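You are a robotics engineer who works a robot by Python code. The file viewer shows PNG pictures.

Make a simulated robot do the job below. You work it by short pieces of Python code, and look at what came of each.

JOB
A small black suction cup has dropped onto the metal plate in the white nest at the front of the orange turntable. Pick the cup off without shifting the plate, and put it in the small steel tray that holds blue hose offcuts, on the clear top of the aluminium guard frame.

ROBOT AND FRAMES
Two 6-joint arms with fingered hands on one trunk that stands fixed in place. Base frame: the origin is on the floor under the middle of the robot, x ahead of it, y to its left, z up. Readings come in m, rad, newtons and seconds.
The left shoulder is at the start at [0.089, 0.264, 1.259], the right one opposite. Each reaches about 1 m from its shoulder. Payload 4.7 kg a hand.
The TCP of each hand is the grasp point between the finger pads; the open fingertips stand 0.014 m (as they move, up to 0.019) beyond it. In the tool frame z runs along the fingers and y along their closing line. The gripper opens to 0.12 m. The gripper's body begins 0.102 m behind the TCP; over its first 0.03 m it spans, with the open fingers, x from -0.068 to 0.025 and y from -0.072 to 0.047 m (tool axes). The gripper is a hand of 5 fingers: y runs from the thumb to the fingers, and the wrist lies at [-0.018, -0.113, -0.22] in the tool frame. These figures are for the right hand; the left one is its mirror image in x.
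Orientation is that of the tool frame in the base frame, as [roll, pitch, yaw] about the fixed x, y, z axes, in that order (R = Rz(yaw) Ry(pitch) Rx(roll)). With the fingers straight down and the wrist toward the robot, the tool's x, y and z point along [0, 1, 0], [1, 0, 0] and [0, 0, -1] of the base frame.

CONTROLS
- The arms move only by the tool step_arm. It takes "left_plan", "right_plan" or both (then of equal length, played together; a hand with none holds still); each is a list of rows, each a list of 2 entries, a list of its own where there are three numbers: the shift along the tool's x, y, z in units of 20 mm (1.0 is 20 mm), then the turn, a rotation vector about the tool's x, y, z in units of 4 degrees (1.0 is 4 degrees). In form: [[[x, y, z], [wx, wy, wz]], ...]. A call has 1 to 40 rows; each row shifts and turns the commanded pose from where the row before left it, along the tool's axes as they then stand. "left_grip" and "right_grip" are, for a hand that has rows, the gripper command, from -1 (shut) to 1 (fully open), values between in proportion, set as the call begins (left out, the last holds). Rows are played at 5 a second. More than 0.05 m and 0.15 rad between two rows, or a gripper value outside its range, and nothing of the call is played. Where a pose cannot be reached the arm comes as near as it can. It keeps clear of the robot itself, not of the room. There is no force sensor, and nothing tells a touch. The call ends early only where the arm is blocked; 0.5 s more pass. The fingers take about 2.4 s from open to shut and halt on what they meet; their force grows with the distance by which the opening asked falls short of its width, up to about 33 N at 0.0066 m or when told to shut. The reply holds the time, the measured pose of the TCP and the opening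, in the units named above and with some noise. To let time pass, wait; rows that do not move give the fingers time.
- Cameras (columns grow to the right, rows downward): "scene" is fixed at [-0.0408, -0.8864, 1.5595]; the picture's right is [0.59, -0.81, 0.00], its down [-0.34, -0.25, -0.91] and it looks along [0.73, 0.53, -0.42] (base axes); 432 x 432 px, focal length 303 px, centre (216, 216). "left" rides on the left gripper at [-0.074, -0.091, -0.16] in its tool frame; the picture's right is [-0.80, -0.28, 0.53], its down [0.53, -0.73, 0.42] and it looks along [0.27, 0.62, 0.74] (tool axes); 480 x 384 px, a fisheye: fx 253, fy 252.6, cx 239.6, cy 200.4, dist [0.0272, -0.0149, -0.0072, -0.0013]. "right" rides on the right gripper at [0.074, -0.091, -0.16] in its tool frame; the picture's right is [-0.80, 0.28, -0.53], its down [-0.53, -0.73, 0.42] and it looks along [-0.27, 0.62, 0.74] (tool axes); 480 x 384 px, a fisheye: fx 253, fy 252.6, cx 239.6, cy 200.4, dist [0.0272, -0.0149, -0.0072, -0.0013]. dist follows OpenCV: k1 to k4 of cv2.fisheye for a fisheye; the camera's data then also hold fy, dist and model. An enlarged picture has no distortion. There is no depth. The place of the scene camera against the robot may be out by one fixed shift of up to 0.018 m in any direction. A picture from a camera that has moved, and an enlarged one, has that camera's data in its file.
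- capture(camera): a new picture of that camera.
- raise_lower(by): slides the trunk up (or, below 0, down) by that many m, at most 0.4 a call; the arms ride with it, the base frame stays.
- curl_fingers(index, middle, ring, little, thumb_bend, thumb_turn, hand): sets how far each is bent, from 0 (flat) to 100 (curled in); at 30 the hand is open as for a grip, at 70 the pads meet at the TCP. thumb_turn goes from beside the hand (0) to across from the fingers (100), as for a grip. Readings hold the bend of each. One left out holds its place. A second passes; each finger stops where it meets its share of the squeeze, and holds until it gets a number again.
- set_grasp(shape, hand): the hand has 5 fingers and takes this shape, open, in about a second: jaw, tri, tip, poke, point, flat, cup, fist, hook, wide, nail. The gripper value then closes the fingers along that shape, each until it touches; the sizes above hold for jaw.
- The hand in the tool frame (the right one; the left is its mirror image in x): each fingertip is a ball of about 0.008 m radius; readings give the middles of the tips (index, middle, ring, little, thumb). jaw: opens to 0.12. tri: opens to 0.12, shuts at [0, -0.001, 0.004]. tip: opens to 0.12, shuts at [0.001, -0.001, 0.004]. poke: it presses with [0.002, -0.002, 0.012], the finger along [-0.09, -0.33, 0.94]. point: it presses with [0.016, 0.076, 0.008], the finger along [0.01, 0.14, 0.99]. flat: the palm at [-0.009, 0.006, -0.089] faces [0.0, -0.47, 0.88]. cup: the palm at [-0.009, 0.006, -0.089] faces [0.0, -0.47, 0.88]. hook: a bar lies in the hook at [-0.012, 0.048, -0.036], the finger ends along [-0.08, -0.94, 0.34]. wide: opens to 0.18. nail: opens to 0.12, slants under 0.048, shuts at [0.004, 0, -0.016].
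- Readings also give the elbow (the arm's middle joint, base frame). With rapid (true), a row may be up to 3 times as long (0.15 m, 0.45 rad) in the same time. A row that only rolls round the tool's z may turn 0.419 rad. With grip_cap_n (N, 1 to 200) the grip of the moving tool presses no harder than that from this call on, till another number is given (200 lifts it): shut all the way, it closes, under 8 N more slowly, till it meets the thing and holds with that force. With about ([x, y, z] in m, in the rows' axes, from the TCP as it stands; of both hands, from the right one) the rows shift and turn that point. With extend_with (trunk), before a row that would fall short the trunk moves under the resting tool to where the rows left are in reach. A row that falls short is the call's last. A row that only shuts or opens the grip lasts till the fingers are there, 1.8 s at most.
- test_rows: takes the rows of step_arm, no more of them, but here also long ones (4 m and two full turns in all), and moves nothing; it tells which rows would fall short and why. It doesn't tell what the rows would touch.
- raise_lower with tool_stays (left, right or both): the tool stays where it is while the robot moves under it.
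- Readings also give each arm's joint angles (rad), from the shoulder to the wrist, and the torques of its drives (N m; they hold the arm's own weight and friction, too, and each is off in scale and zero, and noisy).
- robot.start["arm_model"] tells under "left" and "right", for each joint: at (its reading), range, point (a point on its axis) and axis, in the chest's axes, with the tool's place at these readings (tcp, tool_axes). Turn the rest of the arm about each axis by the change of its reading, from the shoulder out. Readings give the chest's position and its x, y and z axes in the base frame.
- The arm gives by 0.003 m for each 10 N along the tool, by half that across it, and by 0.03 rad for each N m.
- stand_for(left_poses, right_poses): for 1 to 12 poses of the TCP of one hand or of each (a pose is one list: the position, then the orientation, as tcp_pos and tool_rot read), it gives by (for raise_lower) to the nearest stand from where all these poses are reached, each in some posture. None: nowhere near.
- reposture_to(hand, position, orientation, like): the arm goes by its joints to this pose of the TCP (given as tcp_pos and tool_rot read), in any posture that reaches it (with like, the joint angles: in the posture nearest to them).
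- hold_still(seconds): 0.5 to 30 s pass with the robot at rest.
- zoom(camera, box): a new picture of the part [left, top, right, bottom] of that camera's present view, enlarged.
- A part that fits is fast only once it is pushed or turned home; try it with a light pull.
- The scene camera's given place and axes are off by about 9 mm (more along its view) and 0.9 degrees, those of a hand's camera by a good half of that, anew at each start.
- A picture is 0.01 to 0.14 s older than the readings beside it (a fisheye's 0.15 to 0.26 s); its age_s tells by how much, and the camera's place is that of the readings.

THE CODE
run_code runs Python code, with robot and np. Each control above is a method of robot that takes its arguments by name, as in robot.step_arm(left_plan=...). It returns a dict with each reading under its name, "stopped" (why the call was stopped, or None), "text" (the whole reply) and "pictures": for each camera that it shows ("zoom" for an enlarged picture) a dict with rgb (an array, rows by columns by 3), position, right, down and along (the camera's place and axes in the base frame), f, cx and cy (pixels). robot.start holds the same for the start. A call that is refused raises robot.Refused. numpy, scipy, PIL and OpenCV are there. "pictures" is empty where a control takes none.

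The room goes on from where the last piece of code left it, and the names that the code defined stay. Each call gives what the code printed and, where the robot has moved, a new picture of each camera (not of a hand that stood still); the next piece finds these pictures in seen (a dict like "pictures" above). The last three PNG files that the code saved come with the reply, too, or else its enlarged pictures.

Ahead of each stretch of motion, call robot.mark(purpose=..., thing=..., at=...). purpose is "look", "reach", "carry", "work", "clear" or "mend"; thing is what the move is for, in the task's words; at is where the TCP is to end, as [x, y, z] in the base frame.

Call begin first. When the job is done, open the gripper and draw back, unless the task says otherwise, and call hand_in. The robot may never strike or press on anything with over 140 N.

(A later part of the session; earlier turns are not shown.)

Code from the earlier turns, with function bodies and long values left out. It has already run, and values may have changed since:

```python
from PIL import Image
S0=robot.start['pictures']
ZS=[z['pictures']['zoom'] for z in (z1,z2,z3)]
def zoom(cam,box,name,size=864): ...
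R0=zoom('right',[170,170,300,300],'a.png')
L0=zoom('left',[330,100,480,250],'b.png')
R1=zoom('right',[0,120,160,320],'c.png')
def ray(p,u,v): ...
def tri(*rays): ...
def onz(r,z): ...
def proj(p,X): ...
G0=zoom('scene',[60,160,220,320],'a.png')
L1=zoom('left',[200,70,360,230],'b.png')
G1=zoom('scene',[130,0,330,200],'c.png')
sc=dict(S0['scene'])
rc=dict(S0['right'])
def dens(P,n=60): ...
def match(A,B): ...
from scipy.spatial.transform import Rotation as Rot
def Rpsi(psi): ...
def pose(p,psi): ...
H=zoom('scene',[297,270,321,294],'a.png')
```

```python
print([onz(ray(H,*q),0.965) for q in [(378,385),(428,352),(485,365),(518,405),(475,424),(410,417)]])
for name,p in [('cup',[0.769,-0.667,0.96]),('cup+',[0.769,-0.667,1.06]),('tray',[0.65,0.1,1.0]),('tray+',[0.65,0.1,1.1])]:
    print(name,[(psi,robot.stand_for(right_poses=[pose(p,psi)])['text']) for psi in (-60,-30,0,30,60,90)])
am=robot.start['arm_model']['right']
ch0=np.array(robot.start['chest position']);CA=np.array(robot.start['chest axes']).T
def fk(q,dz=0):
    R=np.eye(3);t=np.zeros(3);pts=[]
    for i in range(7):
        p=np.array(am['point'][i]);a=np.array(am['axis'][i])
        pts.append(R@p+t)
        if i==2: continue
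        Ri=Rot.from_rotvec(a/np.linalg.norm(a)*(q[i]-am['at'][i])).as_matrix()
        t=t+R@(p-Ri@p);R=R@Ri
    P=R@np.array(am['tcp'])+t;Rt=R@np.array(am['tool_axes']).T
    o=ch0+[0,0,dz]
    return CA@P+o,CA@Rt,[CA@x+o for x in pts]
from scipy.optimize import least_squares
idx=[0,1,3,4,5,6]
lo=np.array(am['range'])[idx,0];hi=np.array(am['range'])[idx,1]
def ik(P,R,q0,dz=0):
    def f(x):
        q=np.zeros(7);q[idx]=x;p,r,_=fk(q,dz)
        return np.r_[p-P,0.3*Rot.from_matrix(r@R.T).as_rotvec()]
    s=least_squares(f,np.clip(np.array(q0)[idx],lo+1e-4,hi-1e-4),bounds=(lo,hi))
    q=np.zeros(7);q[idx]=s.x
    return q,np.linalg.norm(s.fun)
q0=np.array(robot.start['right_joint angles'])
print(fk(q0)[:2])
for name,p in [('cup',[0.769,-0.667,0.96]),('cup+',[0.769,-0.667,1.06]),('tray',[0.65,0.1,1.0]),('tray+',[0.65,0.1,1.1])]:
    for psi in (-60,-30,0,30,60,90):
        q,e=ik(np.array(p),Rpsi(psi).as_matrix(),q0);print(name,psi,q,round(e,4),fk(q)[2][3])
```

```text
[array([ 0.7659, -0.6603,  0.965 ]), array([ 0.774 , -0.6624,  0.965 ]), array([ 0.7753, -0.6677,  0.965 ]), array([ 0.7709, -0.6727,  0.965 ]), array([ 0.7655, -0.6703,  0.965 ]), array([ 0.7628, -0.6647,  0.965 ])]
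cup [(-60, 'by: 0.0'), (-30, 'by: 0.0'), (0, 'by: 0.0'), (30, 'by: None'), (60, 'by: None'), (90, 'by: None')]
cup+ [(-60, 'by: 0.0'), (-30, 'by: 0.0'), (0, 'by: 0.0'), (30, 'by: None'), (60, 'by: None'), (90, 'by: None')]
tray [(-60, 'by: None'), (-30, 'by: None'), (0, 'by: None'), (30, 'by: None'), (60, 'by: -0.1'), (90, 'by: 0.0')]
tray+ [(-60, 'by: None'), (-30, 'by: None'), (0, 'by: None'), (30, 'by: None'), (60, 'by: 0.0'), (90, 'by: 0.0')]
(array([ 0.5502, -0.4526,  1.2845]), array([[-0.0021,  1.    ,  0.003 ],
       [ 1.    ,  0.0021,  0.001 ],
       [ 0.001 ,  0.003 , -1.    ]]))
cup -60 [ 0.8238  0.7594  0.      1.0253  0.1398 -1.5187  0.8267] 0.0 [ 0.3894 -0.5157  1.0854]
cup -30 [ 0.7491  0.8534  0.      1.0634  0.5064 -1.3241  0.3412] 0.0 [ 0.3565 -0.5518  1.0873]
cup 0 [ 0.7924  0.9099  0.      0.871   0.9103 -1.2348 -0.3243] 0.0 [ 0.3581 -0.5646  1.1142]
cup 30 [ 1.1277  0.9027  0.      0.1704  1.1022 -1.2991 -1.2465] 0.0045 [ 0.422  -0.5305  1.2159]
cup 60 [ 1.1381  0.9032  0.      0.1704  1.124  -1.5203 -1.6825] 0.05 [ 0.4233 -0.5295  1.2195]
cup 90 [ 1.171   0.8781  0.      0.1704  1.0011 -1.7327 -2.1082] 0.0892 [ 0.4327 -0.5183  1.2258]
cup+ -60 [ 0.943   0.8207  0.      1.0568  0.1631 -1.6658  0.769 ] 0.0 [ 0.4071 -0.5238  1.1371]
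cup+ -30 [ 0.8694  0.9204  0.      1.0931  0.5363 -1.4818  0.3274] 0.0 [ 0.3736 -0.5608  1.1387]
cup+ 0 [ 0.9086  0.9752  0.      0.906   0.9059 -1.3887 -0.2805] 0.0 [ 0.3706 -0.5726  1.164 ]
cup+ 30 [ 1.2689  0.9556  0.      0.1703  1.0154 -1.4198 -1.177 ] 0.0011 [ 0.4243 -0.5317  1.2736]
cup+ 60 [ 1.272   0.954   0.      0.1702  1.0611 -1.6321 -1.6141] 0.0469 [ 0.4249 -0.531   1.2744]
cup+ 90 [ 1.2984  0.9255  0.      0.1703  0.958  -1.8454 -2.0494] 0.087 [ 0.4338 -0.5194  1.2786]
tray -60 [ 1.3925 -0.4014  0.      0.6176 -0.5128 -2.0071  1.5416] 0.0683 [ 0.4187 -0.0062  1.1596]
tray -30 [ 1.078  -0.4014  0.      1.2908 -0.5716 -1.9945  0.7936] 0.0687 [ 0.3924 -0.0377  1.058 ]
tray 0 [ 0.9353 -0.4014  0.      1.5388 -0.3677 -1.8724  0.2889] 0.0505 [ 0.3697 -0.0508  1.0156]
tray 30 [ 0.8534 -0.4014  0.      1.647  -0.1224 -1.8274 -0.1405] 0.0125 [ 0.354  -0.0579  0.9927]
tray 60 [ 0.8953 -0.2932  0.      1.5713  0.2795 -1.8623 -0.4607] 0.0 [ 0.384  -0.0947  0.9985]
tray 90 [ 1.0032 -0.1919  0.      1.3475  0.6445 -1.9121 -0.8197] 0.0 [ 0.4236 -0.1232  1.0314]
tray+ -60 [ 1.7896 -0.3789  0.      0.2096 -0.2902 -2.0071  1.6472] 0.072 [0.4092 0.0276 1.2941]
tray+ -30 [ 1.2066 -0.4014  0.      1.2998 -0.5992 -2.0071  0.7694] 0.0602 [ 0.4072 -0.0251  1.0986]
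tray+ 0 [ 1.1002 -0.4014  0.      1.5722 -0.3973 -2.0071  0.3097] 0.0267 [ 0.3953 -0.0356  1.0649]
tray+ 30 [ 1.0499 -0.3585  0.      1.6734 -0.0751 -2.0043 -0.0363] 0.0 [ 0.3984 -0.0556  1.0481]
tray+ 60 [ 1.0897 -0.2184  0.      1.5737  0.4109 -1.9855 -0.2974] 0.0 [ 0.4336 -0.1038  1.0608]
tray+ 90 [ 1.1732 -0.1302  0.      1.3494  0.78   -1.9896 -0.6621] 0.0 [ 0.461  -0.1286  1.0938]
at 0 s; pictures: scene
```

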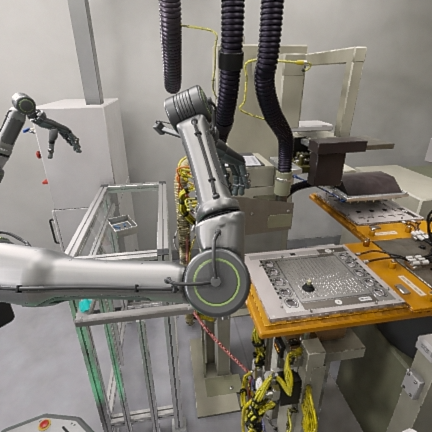

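```python
for dz in (0,0.05,0.1,0.15,0.2):
    print('dz',dz)
    for name,p,psi in [('cup',[0.769,-0.667,0.96],-43),('mid',[0.57,-0.3,1.12],10),('mid2',[0.58,-0.1,1.12],45),('tray',[0.66,0.11,1.0],60),('tray',[0.66,0.11,1.0],75),('tray',[0.66,0.11,1.0],90),('tray+',[0.66,0.11,1.1],75)]:
        q,e=ik(np.array(p),Rpsi(psi).as_matrix(),q0,dz);print('  ',name,psi,q,round(e,4),fk(q,dz)[2][3])
print('near left cap', onz(ray(G0,20,545),0.97), onz(ray(G0,555,492),0.97),onz(ray(G0,239,138),0.97),onz(ray(G0,552,120),0.97))
print('rail', tri(ray(G0,697,784),ray(R1,633,581)))
```

```text
dz 0
   cup -43 [ 0.7699  0.8144  0.      1.0742  0.3378 -1.4064  0.5692] 0.0 [ 0.3677 -0.5382  1.083 ]
   mid 10 [ 0.7432  0.7862  0.      2.2568  1.0098 -2.0071  0.6431] 0.0211 [ 0.3646 -0.5316  1.0683]
   mid2 45 [ 0.8622  0.2947  0.      2.0911  0.9487 -2.0071  0.1373] 0.0546 [ 0.4323 -0.3375  1.0132]
   tray 60 [ 0.9215 -0.2917  0.      1.5155  0.2827 -1.8255 -0.456 ] 0.0 [ 0.3897 -0.0928  1.0064]
   tray 75 [ 0.9718 -0.2341  0.      1.4143  0.4815 -1.8448 -0.6319] 0.0 [ 0.4103 -0.11    1.021 ]
   tray 90 [ 1.0334 -0.1924  0.      1.2834  0.6438 -1.8738 -0.8317] 0.0 [ 0.429  -0.1198  1.0417]
   tray+ 75 [ 1.1495 -0.1687  0.      1.4164  0.6081 -1.9416 -0.4787] 0.0 [ 0.4513 -0.1163  1.0834]
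dz 0.05
   cup -43 [ 0.7286  0.7759  0.      1.0258  0.3126 -1.3146  0.5766] 0.0 [ 0.3619 -0.5296  1.1116]
   mid 10 [ 0.6483  0.6941  0.      2.2721  0.8705 -2.0071  0.5567] 0.0138 [ 0.3476 -0.5095  1.0696]
   mid2 45 [ 0.7635  0.2086  0.      2.0981  0.8073 -2.0071  0.0148] 0.0462 [ 0.403  -0.3122  1.0207]
   tray 60 [ 0.8372 -0.3163  0.      1.4882  0.2396 -1.7441 -0.5271] 0.0 [ 0.3671 -0.0911  1.0326]
   tray 75 [ 0.8939 -0.2573  0.      1.3863  0.4337 -1.7759 -0.708 ] 0.0 [ 0.3902 -0.1086  1.0469]
   tray 90 [ 0.9618 -0.214   0.      1.2539  0.5919 -1.814  -0.9095] 0.0 [ 0.4119 -0.1188  1.0677]
   tray+ 75 [ 1.0576 -0.2042  0.      1.4243  0.5406 -1.9001 -0.5543] 0.0 [ 0.4311 -0.1127  1.0999]
dz 0.1
   cup -43 [ 0.7016  0.7353  0.      0.9513  0.2846 -1.2108  0.5785] 0.0 [ 0.3592 -0.5188  1.144 ]
   mid 10 [ 0.5608  0.5875  0.      2.273   0.7143 -2.0071  0.4483] 0.0042 [ 0.3273 -0.4791  1.0726]
   mid2 45 [ 0.6711  0.1113  0.      2.0959  0.6467 -2.0071 -0.1213] 0.0333 [ 0.3702 -0.2803  1.0348]
   tray 60 [ 0.7631 -0.3322  0.      1.4433  0.2112 -1.6509 -0.5914] 0.0 [ 0.347  -0.0913  1.0633]
   tray 75 [ 0.8261 -0.2731  0.      1.3399  0.3989 -1.6941 -0.7804] 0.0 [ 0.3722 -0.1087  1.0773]
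   tray 90 [ 0.9006 -0.2292  0.      1.2045  0.5515 -1.7406 -0.9865] 0.0 [ 0.3965 -0.1189  1.0983]
   tray+ 75 [ 0.9718 -0.2341  0.      1.4143  0.4815 -1.8448 -0.6319] 0.0 [ 0.4103 -0.11    1.121 ]
dz 0.15
   cup -43 [ 0.6917  0.6937  0.      0.844   0.2559 -1.0909  0.5751] 0.0 [ 0.3609 -0.5057  1.1813]
   mid 10 [ 0.4645  0.5039  0.      2.2544  0.5874 -1.9495  0.3403] 0.0 [ 0.2965 -0.4552  1.0829]
   mid2 45 [ 0.5893  0.0157  0.      2.0866  0.4874 -2.0071 -0.2548] 0.0148 [ 0.3372 -0.247   1.0583]
   tray 60 [ 0.7016 -0.3391  0.      1.3799  0.1969 -1.5474 -0.6485] 0.0 [ 0.3304 -0.0935  1.0981]
   tray 75 [ 0.7706 -0.2813  0.      1.2738  0.3778 -1.6001 -0.8483] 0.0 [ 0.3574 -0.1103  1.1121]
   tray 90 [ 0.8521 -0.2379  0.      1.1332  0.5244 -1.6533 -1.0616] 0.0 [ 0.3842 -0.1201  1.1337]
   tray+ 75 [ 0.8939 -0.2573  0.      1.3863  0.4337 -1.7759 -0.708 ] 0.0 [ 0.3902 -0.1086  1.1469]
dz 0.2
   cup -43 [ 0.7068  0.6522  0.      0.686   0.2288 -0.9449  0.5643] 0.0 [ 0.3696 -0.4901  1.2259]
   mid 10 [ 0.3673  0.4368  0.      2.2148  0.4923 -1.8478  0.2411] 0.0 [ 0.2603 -0.4355  1.101 ]
   mid2 45 [ 0.5102 -0.0477  0.      2.0605  0.382  -1.9689 -0.3653] 0.0 [ 0.3053 -0.2262  1.0886]
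   tray 60 [ 0.6549 -0.3377  0.      1.2964  0.1959 -1.4341 -0.6992] 0.0 [ 0.3183 -0.0976  1.1366]
   tray 75 [ 0.7296 -0.2822  0.      1.1858  0.371  -1.4939 -0.9125] 0.0 [ 0.3468 -0.1134  1.1511]
   tray 90 [ 0.8192 -0.2402  0.      1.0363  0.5121 -1.5515 -1.1357] 0.0 [ 0.376  -0.1222  1.174 ]
   tray+ 75 [ 0.8261 -0.2731  0.      1.3399  0.3989 -1.6941 -0.7804] 0.0 [ 0.3722 -0.1087  1.1773]
near left cap [0.3673 0.0664 0.97  ] [ 0.6167 -0.167   0.97  ] [0.9351 0.6304 0.97  ] [1.1777 0.3991 0.97  ]
rail (array([ 0.5405, -0.3518,  0.8651]), [0.0018, 0.0018])
at 0 s; pictures: none, as the robot has not moved
```

```python
def cur(r): return np.array(r['right_tcp_pos']),Rot.from_euler('xyz',r['right_tool_rot'])
def rows_from(P0,R0_,poses):
    rows=[];P,R=np.array(P0),R0_
    for p,r in poses:
        d=R.inv().apply(np.array(p)-P)/0.02
        w=np.degrees((R.inv()*r).as_rotvec())/4
        rows.append([d.tolist(),w.tolist()]);P,R=np.array(p),r
    return rows
def ease(n):
    t=np.arange(1,n+1)/n
    return 0.5-0.5*np.cos(np.pi*t)
def bez(C,t):
    C=[np.array(c,float) for c in C]
    while len(C)>1: C=[(1-t)*a+t*b for a,b in zip(C[:-1],C[1:])]
    return C[0]
def slerp(Ra,Rb,t): return Ra*Rot.from_rotvec((Ra.inv()*Rb).as_rotvec()*t)
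def show(r):
    for k in ['stopped','clock','right_tcp_pos','right_tool_rot','right_width','right_bend','right_fingertips','right_joint angles','right_elbow','chest position']:
        print(k,r.get(k))
P0,Ra=cur(robot.start)
T=np.array([0.769,-0.667,1.03]);Rb=Rpsi(-43)
poses=[(bez([P0,[0.74,-0.64,1.15],T],t),slerp(Ra,Rb,t)) for t in ease(16)]
rows=rows_from(P0,Ra,poses)
print(max(np.linalg.norm(r[0]) for r in rows)*0.02,max(np.linalg.norm(r[1]) for r in rows)*4)
t=robot.test_rows(right_plan=rows);print(t['text'])
```

```text
0.04199237211247636 4.190030659512119
every row is in reach
right fingertips at the last pose, as now bent (base frame): [[0.825, -0.707, 1.027], [0.811, -0.722, 1.026], [0.798, -0.737, 1.031], [0.784, -0.749, 1.053], [0.719, -0.619, 1.028]]
at 0 s; pictures: scene
```

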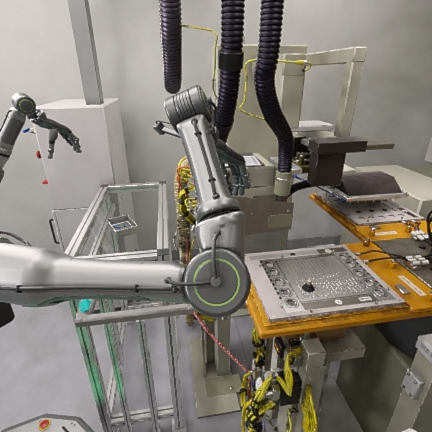

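```python
robot.mark(purpose='reach',thing='black suction cup',at=T.tolist())
r=robot.set_grasp(shape='tip',hand='right')
r=robot.step_arm(right_plan=rows,right_grip=-0.3)
show(r)
Pc,Rc=T.copy(),Rb
S1=r['pictures']
u=proj(S1['right'],[0.769,-0.667,0.955]);print(u)
R2=zoom('right',[int(u[0]-70),int(u[1]-70),int(u[0]+70),int(u[1]+70)],'a.png')
Z2=zoom('scene',[272,235,344,307],'b.png')
G2=zoom('scene',[140,130,300,290],'c.png')
```

```text
stopped None
clock 5.4
right_tcp_pos [0.7694, -0.6662, 1.0305]
right_tool_rot [3.141, -0.001, 0.824]
right_width 0.0414
right_bend [55.0, 93.0, 95.0, 96.0, 56.0, 100.0]
right_fingertips [[0.0001, 0.029, 0.0046], [-0.0113, -0.0039, -0.0561], [-0.0296, -0.0078, -0.0664], [-0.0433, -0.0095, -0.074], [0.0, -0.0322, 0.0041]]
right_joint angles [0.84, 0.873, 0.0, 1.133, 0.377, -1.531, 0.553]
right_elbow [0.3768, -0.5482, 1.1173]
chest position [0.0062, -0.0, 1.2492]
Traceback (most recent call last):
  File "code9", line 8, in <module>
    u=proj(S1['right'],[0.769,-0.667,0.955]);print(u)
           ~~^^^^^^^^^
KeyError: 'right'
at 5 s; pictures: scene, right
```

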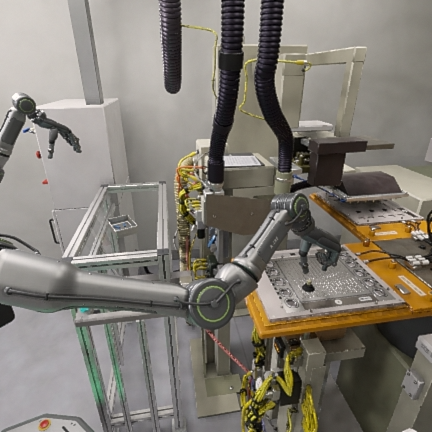

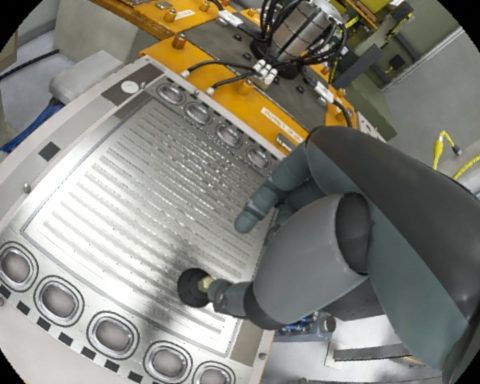

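```python
S1=dict(seen); r1=r
u=proj(S1['right'],[0.769,-0.667,0.955]);print(u)
R2=zoom('right',[160,200,280,320],'a.png')
Z2=zoom('scene',[276,238,348,310],'b.png')
G2=zoom('scene',[140,130,300,290],'c.png')
P,R=cur(r1)
for f in (0,4):
    X=P+R.apply(r1['right_fingertips'][f]);print(X,proj(R2,X),proj(Z2,X))
print(proj(R2,[0.769,-0.667,0.935]),proj(R2,[0.769,-0.667,0.965]))
```

```text
[202.7842 271.951 ]
a.png {'position': array([ 0.7529, -0.5503,  1.1893]), 'right': array([-0.3404, -0.7801,  0.5249]), 'down': array([-0.8988,  0.106 , -0.4255]), 'along': array([ 0.2764, -0.6166, -0.7372]), 'f': 907.4, 'cx': 320.2, 'cy': 1.2, 'age_s': 0.241, 's': 1.8} (480, 480, 3)
b.png {'position': array([-0.0408, -0.8864,  1.5595]), 'right': array([ 0.5874, -0.8093,  0.    ]), 'down': array([-0.343 , -0.2489, -0.9058]), 'along': array([ 0.7331,  0.532 , -0.4238]), 'f': 1815.4, 'cx': -360.0, 'cy': -132.0, 'age_s': 0.064, 's': 2.0} (432, 432, 3)
c.png {'position': array([-0.0408, -0.8864,  1.5595]), 'right': array([ 0.5874, -0.8093,  0.    ]), 'down': array([-0.343 , -0.2489, -0.9058]), 'along': array([ 0.7331,  0.532 , -0.4238]), 'f': 816.9, 'cx': 205.2, 'cy': 232.2, 'age_s': 0.064, 's': 2.0} (432, 432, 3)
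[ 0.7908 -0.6858  1.0259] [630.2563 163.0712] [536.4169 306.8355]
[ 0.7458 -0.6443  1.0264] [486.0154 612.0471] [317.452 331.878]
[279.7198 505.7771] [358.969 465.608]
at 5 s; pictures: a.png, b.png, c.png
```

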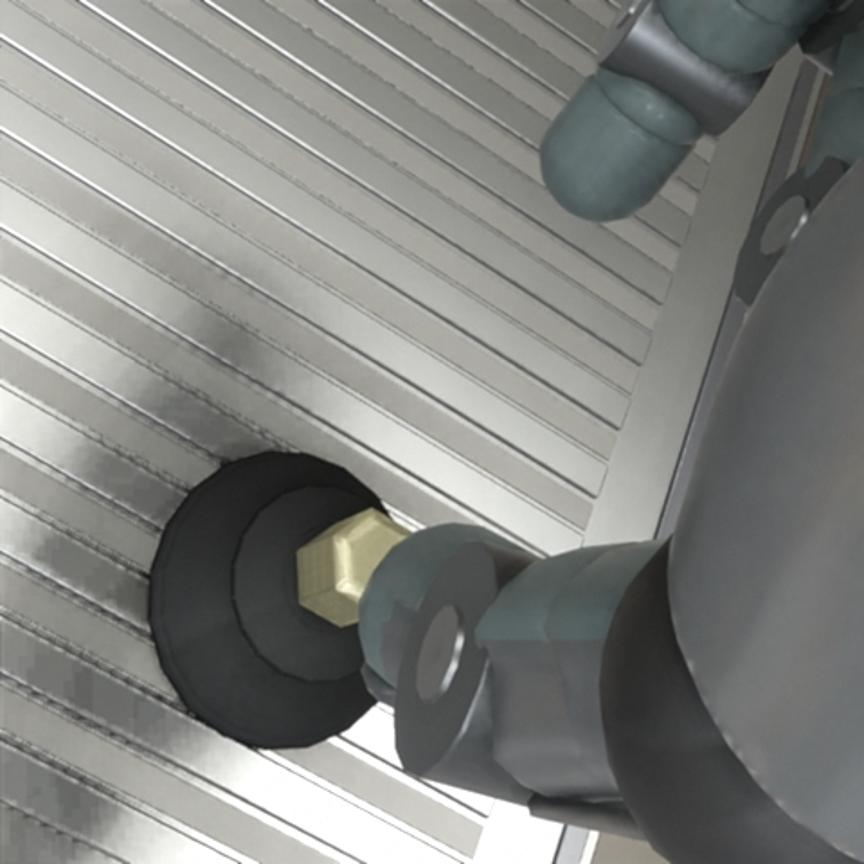

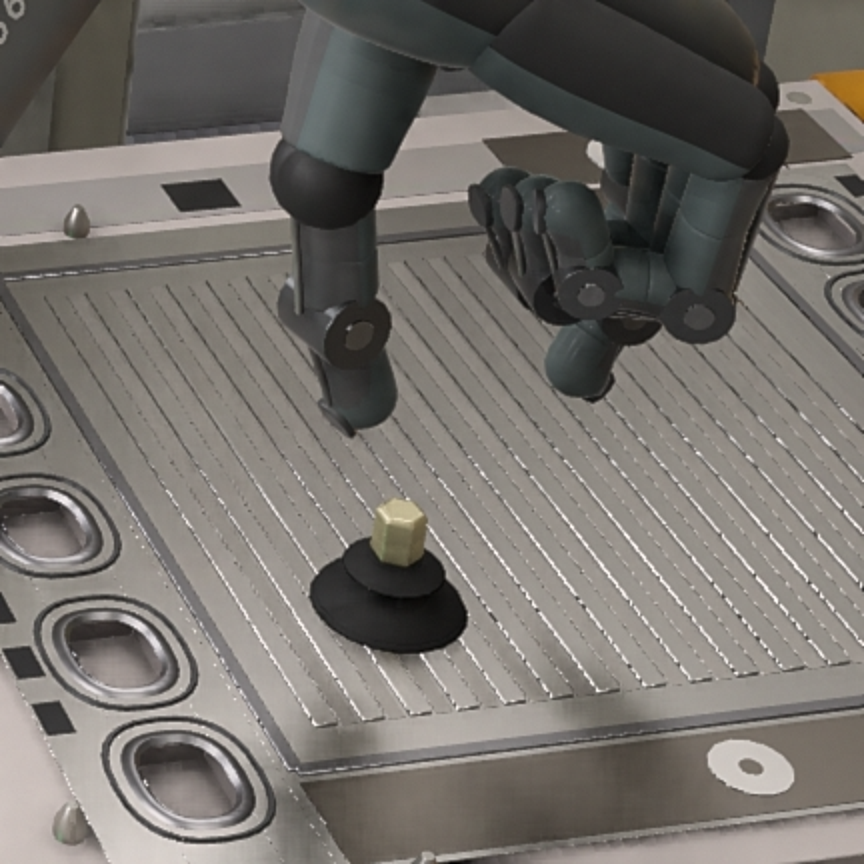

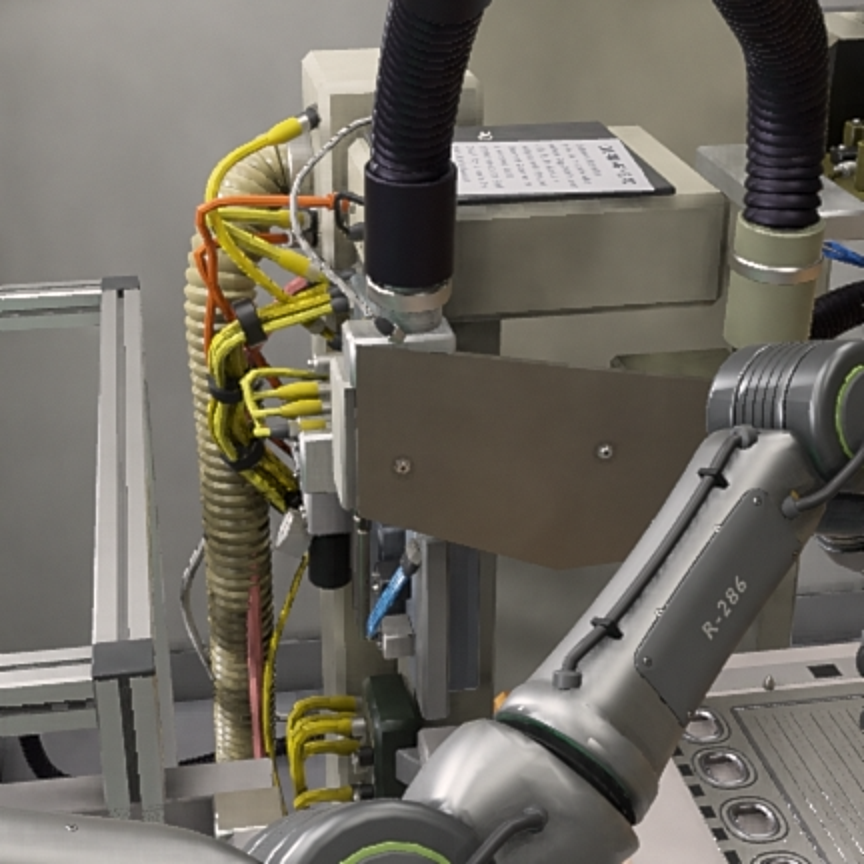

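```python
R3=zoom('right',[0,225,150,375],'a.png')
R4=zoom('right',[0,60,180,240],'b.png')
Z3=zoom('scene',[250,225,400,330],'c.png',size=1296)
```

```text
a.png {'position': array([ 0.7529, -0.5503,  1.1893]), 'right': array([-0.3404, -0.7801,  0.5249]), 'down': array([-0.8988,  0.106 , -0.4255]), 'along': array([ 0.2764, -0.6166, -0.7372]), 'f': 235.0, 'cx': 503.7, 'cy': -24.1, 'age_s': 0.241, 's': 1.8} (480, 480, 3)
b.png {'position': array([ 0.7529, -0.5503,  1.1893]), 'right': array([-0.3404, -0.7801,  0.5249]), 'down': array([-0.8988,  0.106 , -0.4255]), 'along': array([ 0.2764, -0.6166, -0.7372]), 'f': 327.2, 'cx': 558.8, 'cy': 366.2, 'age_s': 0.241, 's': 1.8} (480, 480, 3)
c.png {'position': array([-0.0408, -0.8864,  1.5595]), 'right': array([ 0.5874, -0.8093,  0.    ]), 'down': array([-0.343 , -0.2489, -0.9058]), 'along': array([ 0.7331,  0.532 , -0.4238]), 'f': 871.4, 'cx': -97.9, 'cy': 38.9, 'age_s': 0.064, 's': 3.0} (432, 432, 3)
at 5 s; pictures: a.png, b.png, c.png
```

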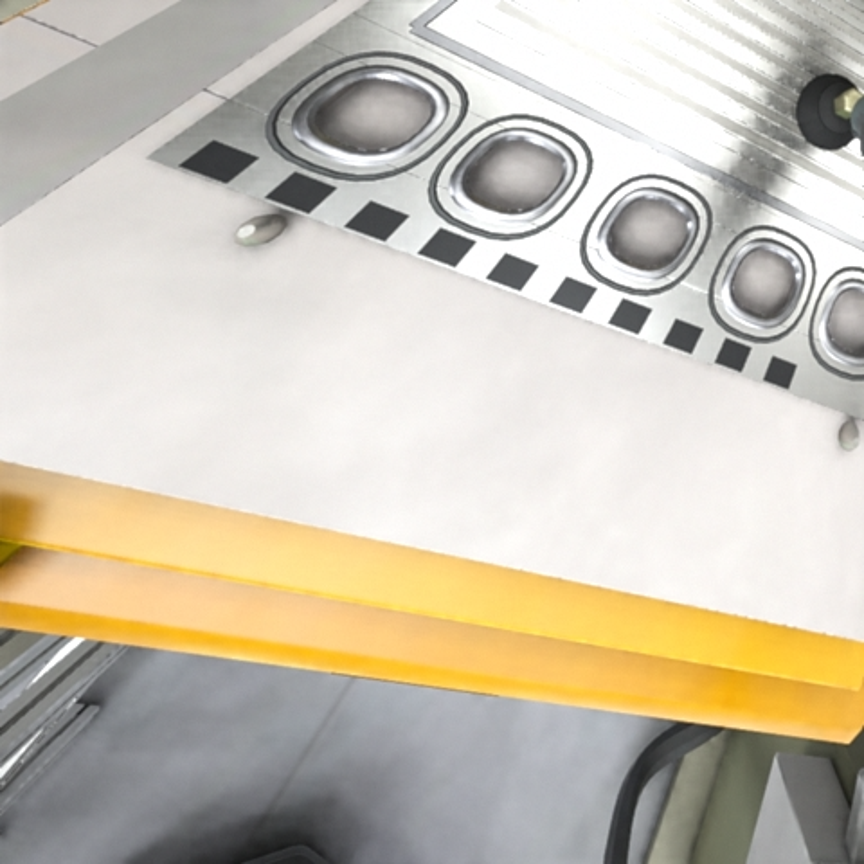

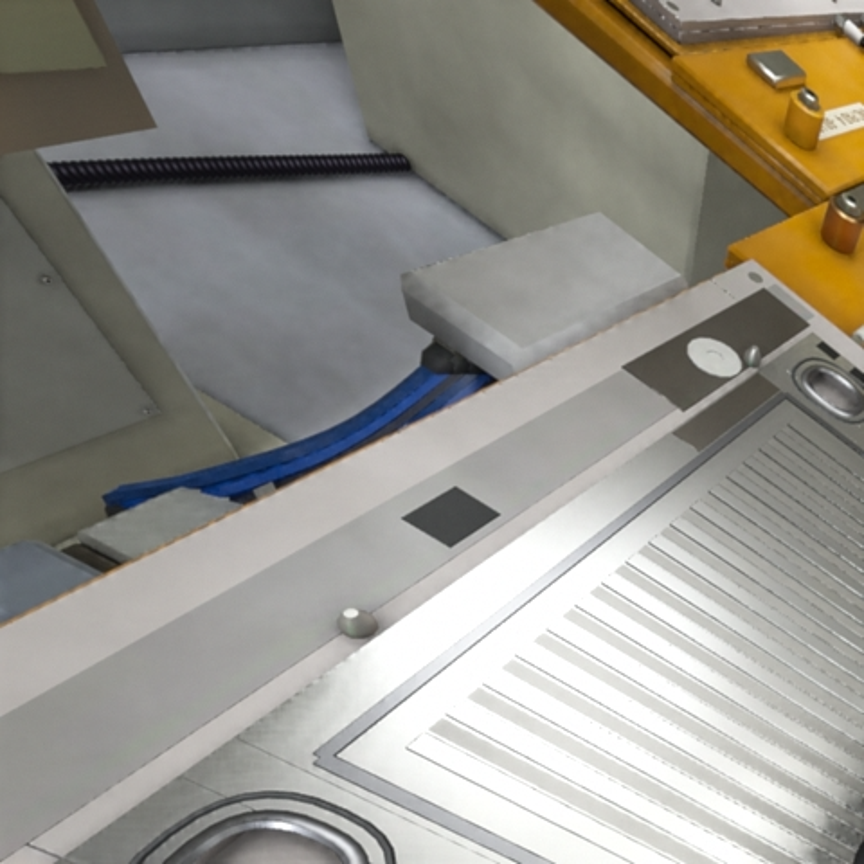

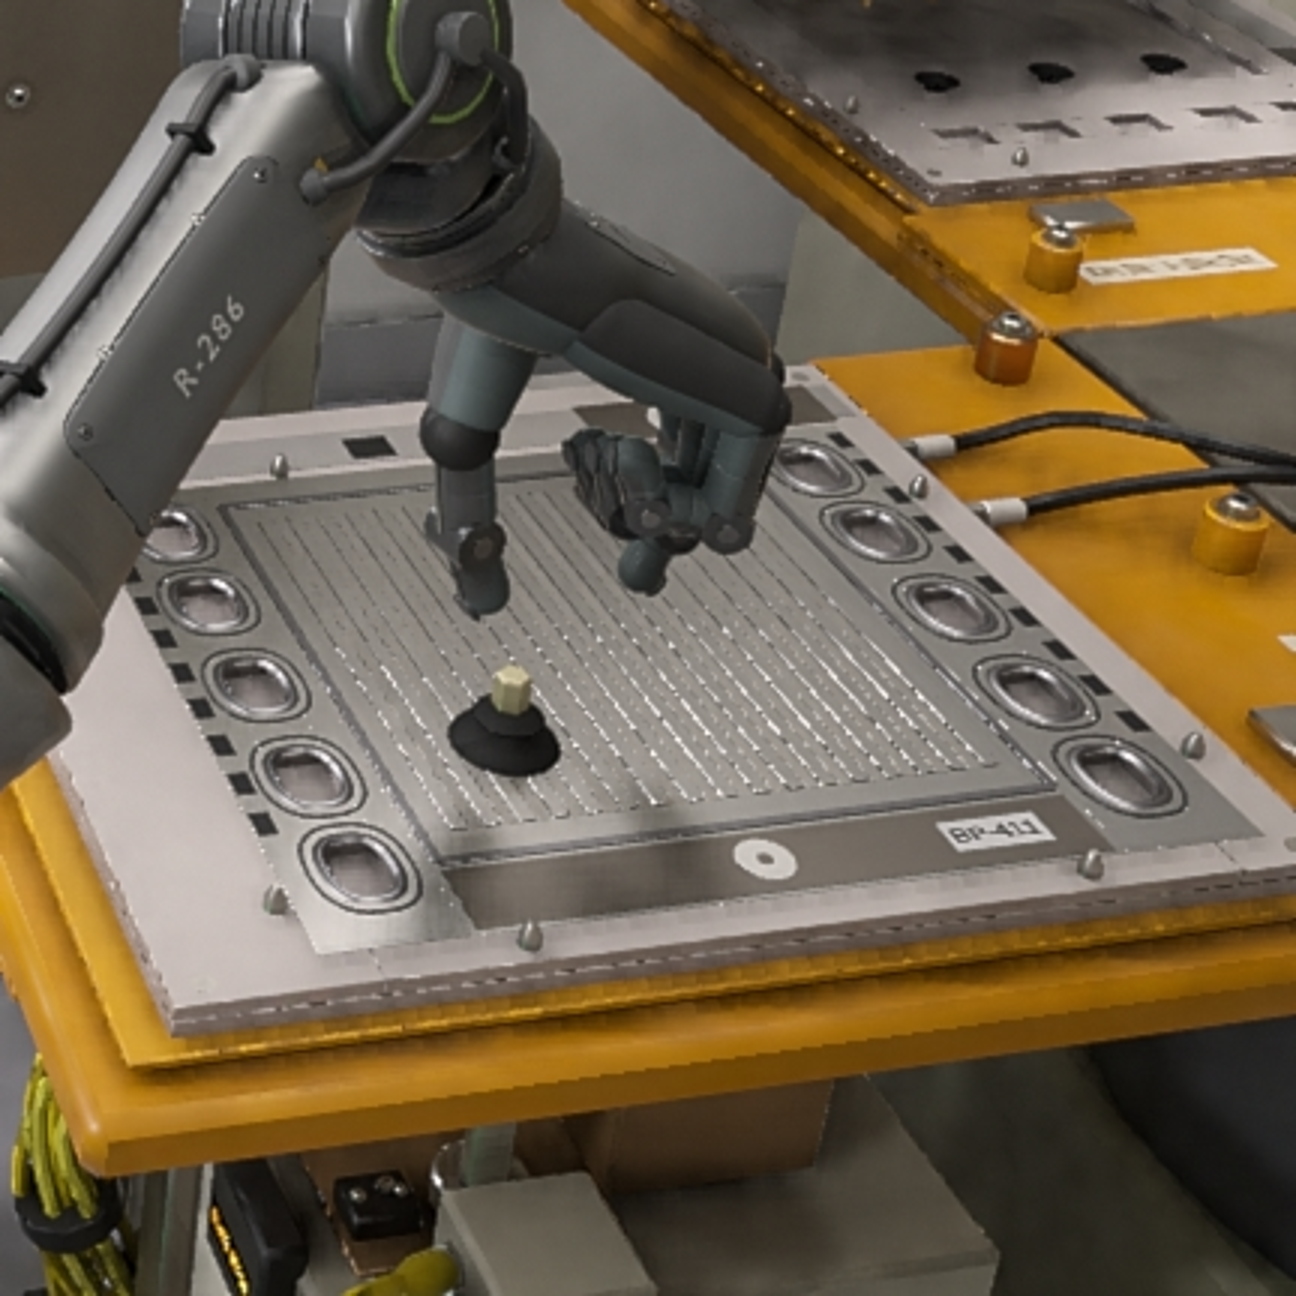

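```python
LH=zoom('scene',[30,105,102,177],'a.png')
st=robot.start
Pl=np.array(st['left_tcp_pos']);Rl=Rot.from_euler('xyz',st['left_tool_rot'])
for f in range(5): print('left',f,proj(LH,Pl+Rl.apply(st['left_fingertips'][f])))
Ps,Rs=cur(st)
for f in range(5): print('right',f,proj(R0,Ps+Rs.apply(st['right_fingertips'][f])),proj(G1,Ps+Rs.apply(st['right_fingertips'][f])))
for p in (ZS[0],ZS[1],ZS[2],G0,G1,G2,Z2,Z3,H,LH,sc): p['cam']='scene'
for p in (R0,R1,R2,R3,R4,rc): p['cam']='right'
for p in (L0,L1): p['cam']='left'
def adj(p,x):
    k={'scene':0,'right':6,'left':12}[p['cam']]
    A=np.array([p['right'],p['down'],p['along']]).T
    q=dict(p);q['position']=np.array(p['position'])+A@x[k:k+3]
    B=A@Rot.from_rotvec(x[k+3:k+6]).as_matrix()
    q['right'],q['down'],q['along']=B.T
    return q
F={}
a=[(231,195),(249,248),(269,302),(289,356),(310,411),(330,468),(351,525),(373,583),(395,643),(417,704)]
b=[(218,161),(301,192),(376,220),(447,247),(512,272),(573,294),(630,316),(683,336),(733,355),(780,372)]
c={9:(262,823),8:(240,783),7:(220,744),6:(201,708),5:(182,673),4:(163,638),3:(146,606)}
for i in range(10):
    F[f'sq{i}']=[(R0,a[i]),(R3,b[i])]+([(Z3,c[i])] if i in c else [])
F['sq9'].append((ZS[0],(101,573)));F['sq8'].append((ZS[0],(72,518)))
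F['big']=[(R4,(452,516)),(ZS[0],(249,51)),(R0,(464,89))]
F['gask']=[(R0,(347,185)),(R4,(314,762)),(ZS[0],(40,132))]
F['disc']=[(R4,(713,356)),(ZS[2],(417,436))]
F['scr']=[(R4,(755,277)),(Z3,(800,376))]
F['post1']=[(R4,(848,202)),(Z3,(1010,322))]
F['post2']=[(R4,(809,97)),(Z3,(1058,236))]
F['bs1']=[(G2,(403,465)),(R1,(799,107))]
F['bs2']=[(G2,(604,451)),(rc,(524,309))]
F['capNR']=[(G0,(555,489)),(R1,(405,282))]
F['rail']=[(G0,(697,784)),(R1,(633,581))]
F['capFL']=[(G0,(239,136)),(L1,(180,762))]
F['capFR']=[(G0,(552,118)),(L1,(403,213))]
F['trayc']=[(ZS[1],(490,322)),(L0,(783,356))]
F['cupbase']=[(R2,(281,600)),(H,(413,634))]
F['stud']=[(R2,(377,562)),(H,(447,388))]
P,R=cur(r1)
K=[(R2,P+R.apply(r1['right_fingertips'][0]),(604,158)),(Z2,P+R.apply(r1['right_fingertips'][0]),(576,367)),(Z2,P+R.apply(r1['right_fingertips'][4]),(366,397))]
def BA(F,K,verbose=True):
    names=list(F)
    X0=np.concatenate([tri(*[ray(p,*u) for p,u in F[n]])[0] for n in names])
    sig=np.r_[[.009,.009,.014],[.012]*3,[.004]*3,[.007]*3,[.004]*3,[.007]*3]
    def res(x):
        out=list(x[:18]/sig)
        for i,n in enumerate(names):
            for p,u in F[n]:
                w=max(2.0,p['f']*p.get('s',1)*(0.0008 if p['cam']=='scene' else 0.002))
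                out+=list((proj(adj(p,x),x[18+3*i:21+3*i])-u)/w)
        for p,X,u in K:
            w=p['f']*p.get('s',1)*0.0008/np.linalg.norm(X-p['position'])
            out+=list((proj(adj(p,x),X)-u)/w)
        return np.array(out)
    s=least_squares(res,np.r_[np.zeros(18),X0],loss='soft_l1')
    x=s.x;pts={n:x[18+3*i:21+3*i] for i,n in enumerate(names)}
    if verbose:
        print('cost',s.cost,'\n',x[:18].reshape(3,6))
        for n in names: print(n,pts[n],[np.round(proj(adj(p,x),pts[n])-u,1).tolist() for p,u in F[n]])
        for p,X,u in K: print('K',np.round(proj(adj(p,x),X)-u,1))
    return x[:18],pts
xc,pts=BA(F,K)
```

```text
a.png {'position': array([-0.0408, -0.8864,  1.5595]), 'right': array([ 0.5874, -0.8093,  0.    ]), 'down': array([-0.343 , -0.2489, -0.9058]), 'along': array([ 0.7331,  0.532 , -0.4238]), 'f': 1815.4, 'cx': 1116.0, 'cy': 666.0, 'age_s': 0.064, 's': 2.0} (432, 432, 3)
left 0 [619.8054 517.7184]
left 1 [591.8308 514.7502]
left 2 [563.7807 496.9609]
left 3 [523.8363 434.3344]
left 4 [272.1346 578.3353]
right 0 [547.1468 126.6914] [423.867  805.7921]
right 1 [639.7289 199.1901] [449.2387 814.3678]
right 2 [763.1057 252.3368] [477.7675 812.9327]
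right 3 [950.5469 263.2372] [502.2544 785.2682]
right 4 [ 256.4107 1156.5722] [298.0035 872.6415]
cost 11.886255651319294 
 [[-0.0012 -0.0105  0.0229  0.0041 -0.0009  0.0075]
 [ 0.0049  0.0001  0.0076 -0.0054 -0.0074 -0.0009]
 [-0.0007  0.0022 -0.0018  0.0049 -0.002   0.0094]]
sq0 [ 0.8018 -0.4689  0.9621] [[0.0, 0.1], [-0.0, -0.0]]
sq1 [ 0.7868 -0.4838  0.9612] [[0.0, 0.1], [-0.0, -0.0]]
sq2 [ 0.7717 -0.4989  0.9612] [[-0.3, -1.0], [0.2, 0.2]]
sq3 [ 0.7564 -0.5141  0.9609] [[-0.7, 0.1], [-0.0, 0.1], [0.4, -0.1]]
sq4 [ 0.7412 -0.5292  0.9613] [[-1.0, 0.2], [-0.1, 0.1], [0.8, -0.2]]
sq5 [ 0.7263 -0.5444  0.9607] [[-0.5, -0.3], [0.1, 0.1], [0.3, -0.1]]
sq6 [ 0.711  -0.5596  0.9609] [[-0.1, 0.2], [-0.1, -0.0], [0.1, -0.1]]
sq7 [ 0.696  -0.5746  0.9612] [[-0.4, 0.2], [-0.2, 0.2], [0.6, -0.1]]
sq8 [ 0.6808 -0.5898  0.9609] [[-0.5, 0.4], [-0.0, -0.0], [1.1, 0.1], [-1.2, -0.4]]
sq9 [ 0.6658 -0.6049  0.9609] [[-0.1, -0.2], [-0.2, 0.2], [0.6, 0.0], [-0.3, 0.0]]
big [ 0.9154 -0.5384  0.9599] [[-0.4, 0.3], [0.1, 0.8], [2.5, -1.1]]
gask [ 0.8336 -0.5072  0.963 ] [[-0.8, 1.3], [0.2, -0.3], [-0.6, -0.7]]
disc [ 1.0142 -0.6384  0.96  ] [[0.1, -0.2], [-0.3, 0.3]]
scr [ 1.0797 -0.6717  0.9612] [[0.2, -0.4], [-0.2, 0.4]]
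post1 [ 1.1529 -0.7408  0.9775] [[0.1, -0.2], [-0.1, 0.2]]
post2 [ 1.2564 -0.741   0.9776] [[-0.3, 0.9], [0.1, -0.9]]
bs1 [ 0.7737 -0.2864  1.1021] [[-0.1, 0.1], [0.1, -0.1]]
bs2 [ 0.8712 -0.3844  1.1021] [[0.6, -0.7], [-1.0, 0.5]]
capNR [ 0.6041 -0.1846  1.007 ] [[-0.4, -0.0], [0.2, -0.0]]
rail [ 0.536  -0.3568  0.8996] [[-0.4, 0.1], [0.4, -0.1]]
capFL [0.9162 0.584  1.0079] [[-0.2, 0.2], [-0.0, -0.1]]
capFR [1.1434 0.358  1.0068] [[-0.6, 1.2], [-0.4, -0.7]]
trayc [0.7128 0.1377 1.0192] [[1.0, -0.9], [0.1, 0.6]]
cupbase [ 0.7546 -0.6562  0.9616] [[1.2, -1.2], [-10.5, 2.0]]
stud [ 0.7546 -0.6568  0.9911] [[0.1, -0.1], [-0.8, 0.3]]
K [1.4 1.3]
K [5.5 1. ]
K [-8.6 -0.9]
at 5 s; pictures: a.png
```

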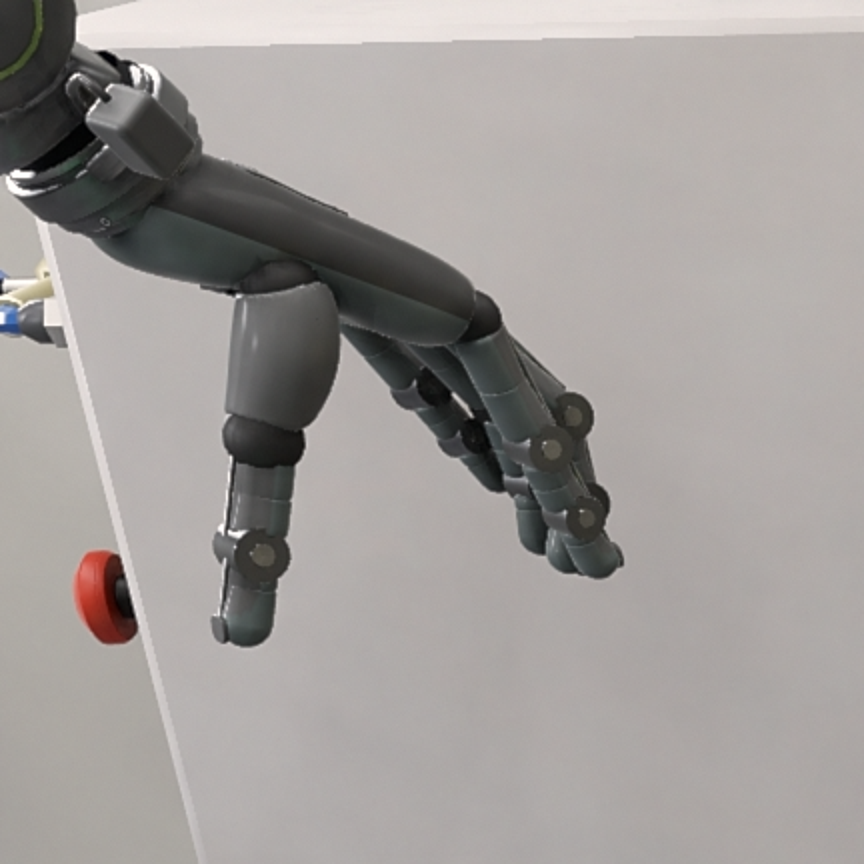

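```python
K2=K+[(LH,Pl+Rl.apply(st['left_fingertips'][4]),(247,623)),(LH,Pl+Rl.apply(st['left_fingertips'][0]),(600,557)),
      (G1,Ps+Rs.apply(st['right_fingertips'][1]),(454,829)),(G1,Ps+Rs.apply(st['right_fingertips'][2]),(482,829)),
      (R0,Ps+Rs.apply(st['right_fingertips'][0]),(526,112)),(R0,Ps+Rs.apply(st['right_fingertips'][1]),(634,186)),(R0,Ps+Rs.apply(st['right_fingertips'][2]),(758,237))]
xc,pts=BA(F,K2)
print('stud in tool',R.inv().apply(pts['stud']-P))
Ha=adj(H,xc)
zt=pts['stud'][2]
V=np.array([onz(ray(Ha,*q),zt) for q in [(378,385),(428,352),(485,365),(518,405),(475,424),(410,417)]]);V-=V.mean(0)
print(np.degrees(np.arctan2(V[:,1],V[:,0]))%60,np.linalg.norm(V,axis=1))
for h in (0,0.01,0.012,0.014,0.016,0.018,0.02,0.03): print(h,proj(Ha,pts['stud']-[0,0,0.03-h]))
Ta=adj(ZS[1],xc)
print([onz(ray(Ta,*q),pts['trayc'][2]) for q in [(254,380),(490,322),(616,451),(356,520)]])
```

```text
cost 15.544304189724299 
 [[ 0.0011 -0.0077  0.0245  0.0059 -0.0033  0.0066]
 [ 0.0044  0.0008  0.0079 -0.0046 -0.0073 -0.0012]
 [-0.0007  0.0031 -0.002   0.0041 -0.002   0.0089]]
sq0 [ 0.8014 -0.4688  0.9617] [[0.0, 0.4], [-0.1, -0.1]]
sq1 [ 0.7863 -0.4837  0.9608] [[0.1, 0.3], [-0.1, -0.1]]
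sq2 [ 0.7714 -0.4988  0.9609] [[-0.2, -0.9], [0.2, 0.2]]
sq3 [ 0.7561 -0.514   0.9606] [[-0.7, 0.1], [-0.1, 0.1], [0.6, -0.1]]
sq4 [ 0.7409 -0.5291  0.961 ] [[-0.9, 0.2], [-0.2, 0.2], [0.9, -0.1]]
sq5 [ 0.726  -0.5443  0.9604] [[-0.5, -0.3], [0.1, 0.1], [0.3, -0.0]]
sq6 [ 0.7108 -0.5594  0.9606] [[-0.1, 0.1], [-0.0, -0.0], [0.0, -0.0]]
sq7 [ 0.6958 -0.5744  0.9609] [[-0.4, 0.0], [-0.1, 0.1], [0.4, -0.0]]
sq8 [ 0.6806 -0.5896  0.9606] [[-0.5, 0.2], [0.2, -0.1], [1.0, 0.1], [-1.4, -0.4]]
sq9 [ 0.6657 -0.6047  0.9605] [[0.0, -0.4], [0.1, 0.1], [0.5, 0.1], [-0.6, 0.0]]
big [ 0.9143 -0.5381  0.9602] [[-0.7, 0.4], [0.8, 0.8], [2.6, -0.6]]
gask [ 0.833  -0.507   0.9629] [[-0.8, 1.5], [-0.0, -0.3], [0.0, -0.5]]
disc [ 1.0124 -0.6375  0.9607] [[0.1, -0.2], [-0.2, 0.3]]
scr [ 1.0774 -0.6706  0.962 ] [[0.2, -0.4], [-0.2, 0.4]]
post1 [ 1.1503 -0.7392  0.9782] [[0.1, -0.3], [-0.1, 0.3]]
post2 [ 1.2529 -0.7393  0.9787] [[-0.2, 0.6], [0.1, -0.6]]
bs1 [ 0.7735 -0.2862  1.1014] [[-0.1, 0.0], [0.1, -0.0]]
bs2 [ 0.8706 -0.3842  1.1017] [[0.7, -0.8], [-1.2, 0.6]]
capNR [ 0.6038 -0.1846  1.0062] [[-0.8, -0.0], [0.4, -0.0]]
rail [ 0.5358 -0.357   0.8991] [[-0.9, 0.1], [0.8, -0.2]]
capFL [0.9142 0.5843 1.0084] [[-0.0, 0.0], [-0.0, -0.0]]
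capFR [1.1414 0.359  1.007 ] [[-0.6, 1.4], [-0.4, -0.8]]
trayc [0.7121 0.1379 1.0186] [[1.0, -0.9], [0.1, 0.7]]
cupbase [ 0.7543 -0.6557  0.9613] [[1.2, -1.2], [-10.2, 2.0]]
stud [ 0.7543 -0.6564  0.9907] [[0.1, -0.1], [-0.7, 0.3]]
K [ 5.2 -2.8]
K [ 8.4 -0.3]
K [-6.6 -2.6]
K [-0.8 -0.8]
K [0.6 0.7]
K [-0.6  1.4]
K [ 0.8 -0.1]
K [ 5.2 -0.6]
K [-6.3  0.7]
K [-2.4  4.9]
stud in tool [-0.0031 -0.0178  0.0398]
[56.9184 38.6476 47.4708 45.701  47.551  45.3919] [0.0065 0.0061 0.0061 0.0063 0.0052 0.0062]
0 [408.3624 643.3771]
0.01 [420.9029 559.1017]
0.012 [423.4245 542.1553]
0.014 [425.9508 525.1784]
0.016 [428.4816 508.1707]
0.018 [431.017  491.1323]
0.02 [433.5569 474.063 ]
0.03 [446.3261 388.2506]
[array([0.6324, 0.1657, 1.0186]), array([0.7114, 0.1375, 1.0186]), array([0.6679, 0.0195, 1.0186]), array([0.5865, 0.0493, 1.0186])]
at 5 s; pictures: none, as the robot has not moved
```

```python
T=np.array([pts['stud'][0],pts['stud'][1],0.9895])+Rc.apply([-0.0003,0.0013,0])
P0=np.array(r1['right_tcp_pos'])
poses=[(bez([P0,[T[0],T[1],1.02],T],t),Rc) for t in ease(6)]
robot.mark(purpose='reach',thing='black suction cup',at=T.tolist())
r2=robot.step_arm(right_plan=rows_from(P0,Rc,poses),right_grip=-0.5)
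show(r2);print(T)
R5=zoom('right',[185,200,285,300],'a.png')
Z5=zoom('scene',[284,255,332,303],'b.png')
P,R=cur(r2)
for f in (0,4):
    X=P+R.apply(r2['right_fingertips'][f]);print(X,proj(adj(dict(R5,cam='right'),xc),X),proj(adj(dict(Z5,cam='scene'),xc),X))
print('stud',proj(adj(dict(R5,cam='right'),xc),pts['stud']),R.inv().apply(pts['stud']-P))
```

```text
stopped None
clock 7.0
right_tcp_pos [0.756, -0.6564, 0.9909]
right_tool_rot [3.141, -0.001, 0.824]
right_width 0.0287
right_bend [59.0, 93.0, 95.0, 96.0, 60.0, 100.0]
right_fingertips [[0.0003, 0.0226, 0.0054], [-0.0113, -0.0039, -0.0561], [-0.0299, -0.0079, -0.0654], [-0.0428, -0.0099, -0.0733], [-0.0006, -0.0243, 0.0037]]
right_joint angles [0.745, 0.855, 0.0, 1.215, 0.379, -1.513, 0.604]
right_elbow [0.3534, -0.5538, 1.0879]
chest position [0.0062, -0.0001, 1.2492]
[ 0.7551 -0.6575  0.9895]
a.png {'position': array([ 0.7385, -0.5423,  1.1497]), 'right': array([-0.3414, -0.7776,  0.5281]), 'down': array([-0.8989,  0.1061, -0.425 ]), 'along': array([ 0.2744, -0.6198, -0.7352]), 'f': 1136.7, 'cx': 262.4, 'cy': 1.5, 'age_s': 0.222, 's': 1.8} (480, 480, 3)
b.png {'position': array([-0.0408, -0.8864,  1.5595]), 'right': array([ 0.5874, -0.8093,  0.    ]), 'down': array([-0.343 , -0.2489, -0.9058]), 'along': array([ 0.7331,  0.532 , -0.4238]), 'f': 2723.2, 'cx': -612.0, 'cy': -351.0, 'age_s': 0.078, 's': 2.0} (432, 432, 3)
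[ 0.7728 -0.6715  0.9855] [463.4129 239.9973] [580.411  463.8821]
[ 0.7378 -0.6403  0.9872] [323.3521 686.9914] [327.3571 493.8433]
stud [430.3366 442.1304] [-0.0011 -0.0013  0.0002]
at 7 s; pictures: scene, right, a.png, b.png
```

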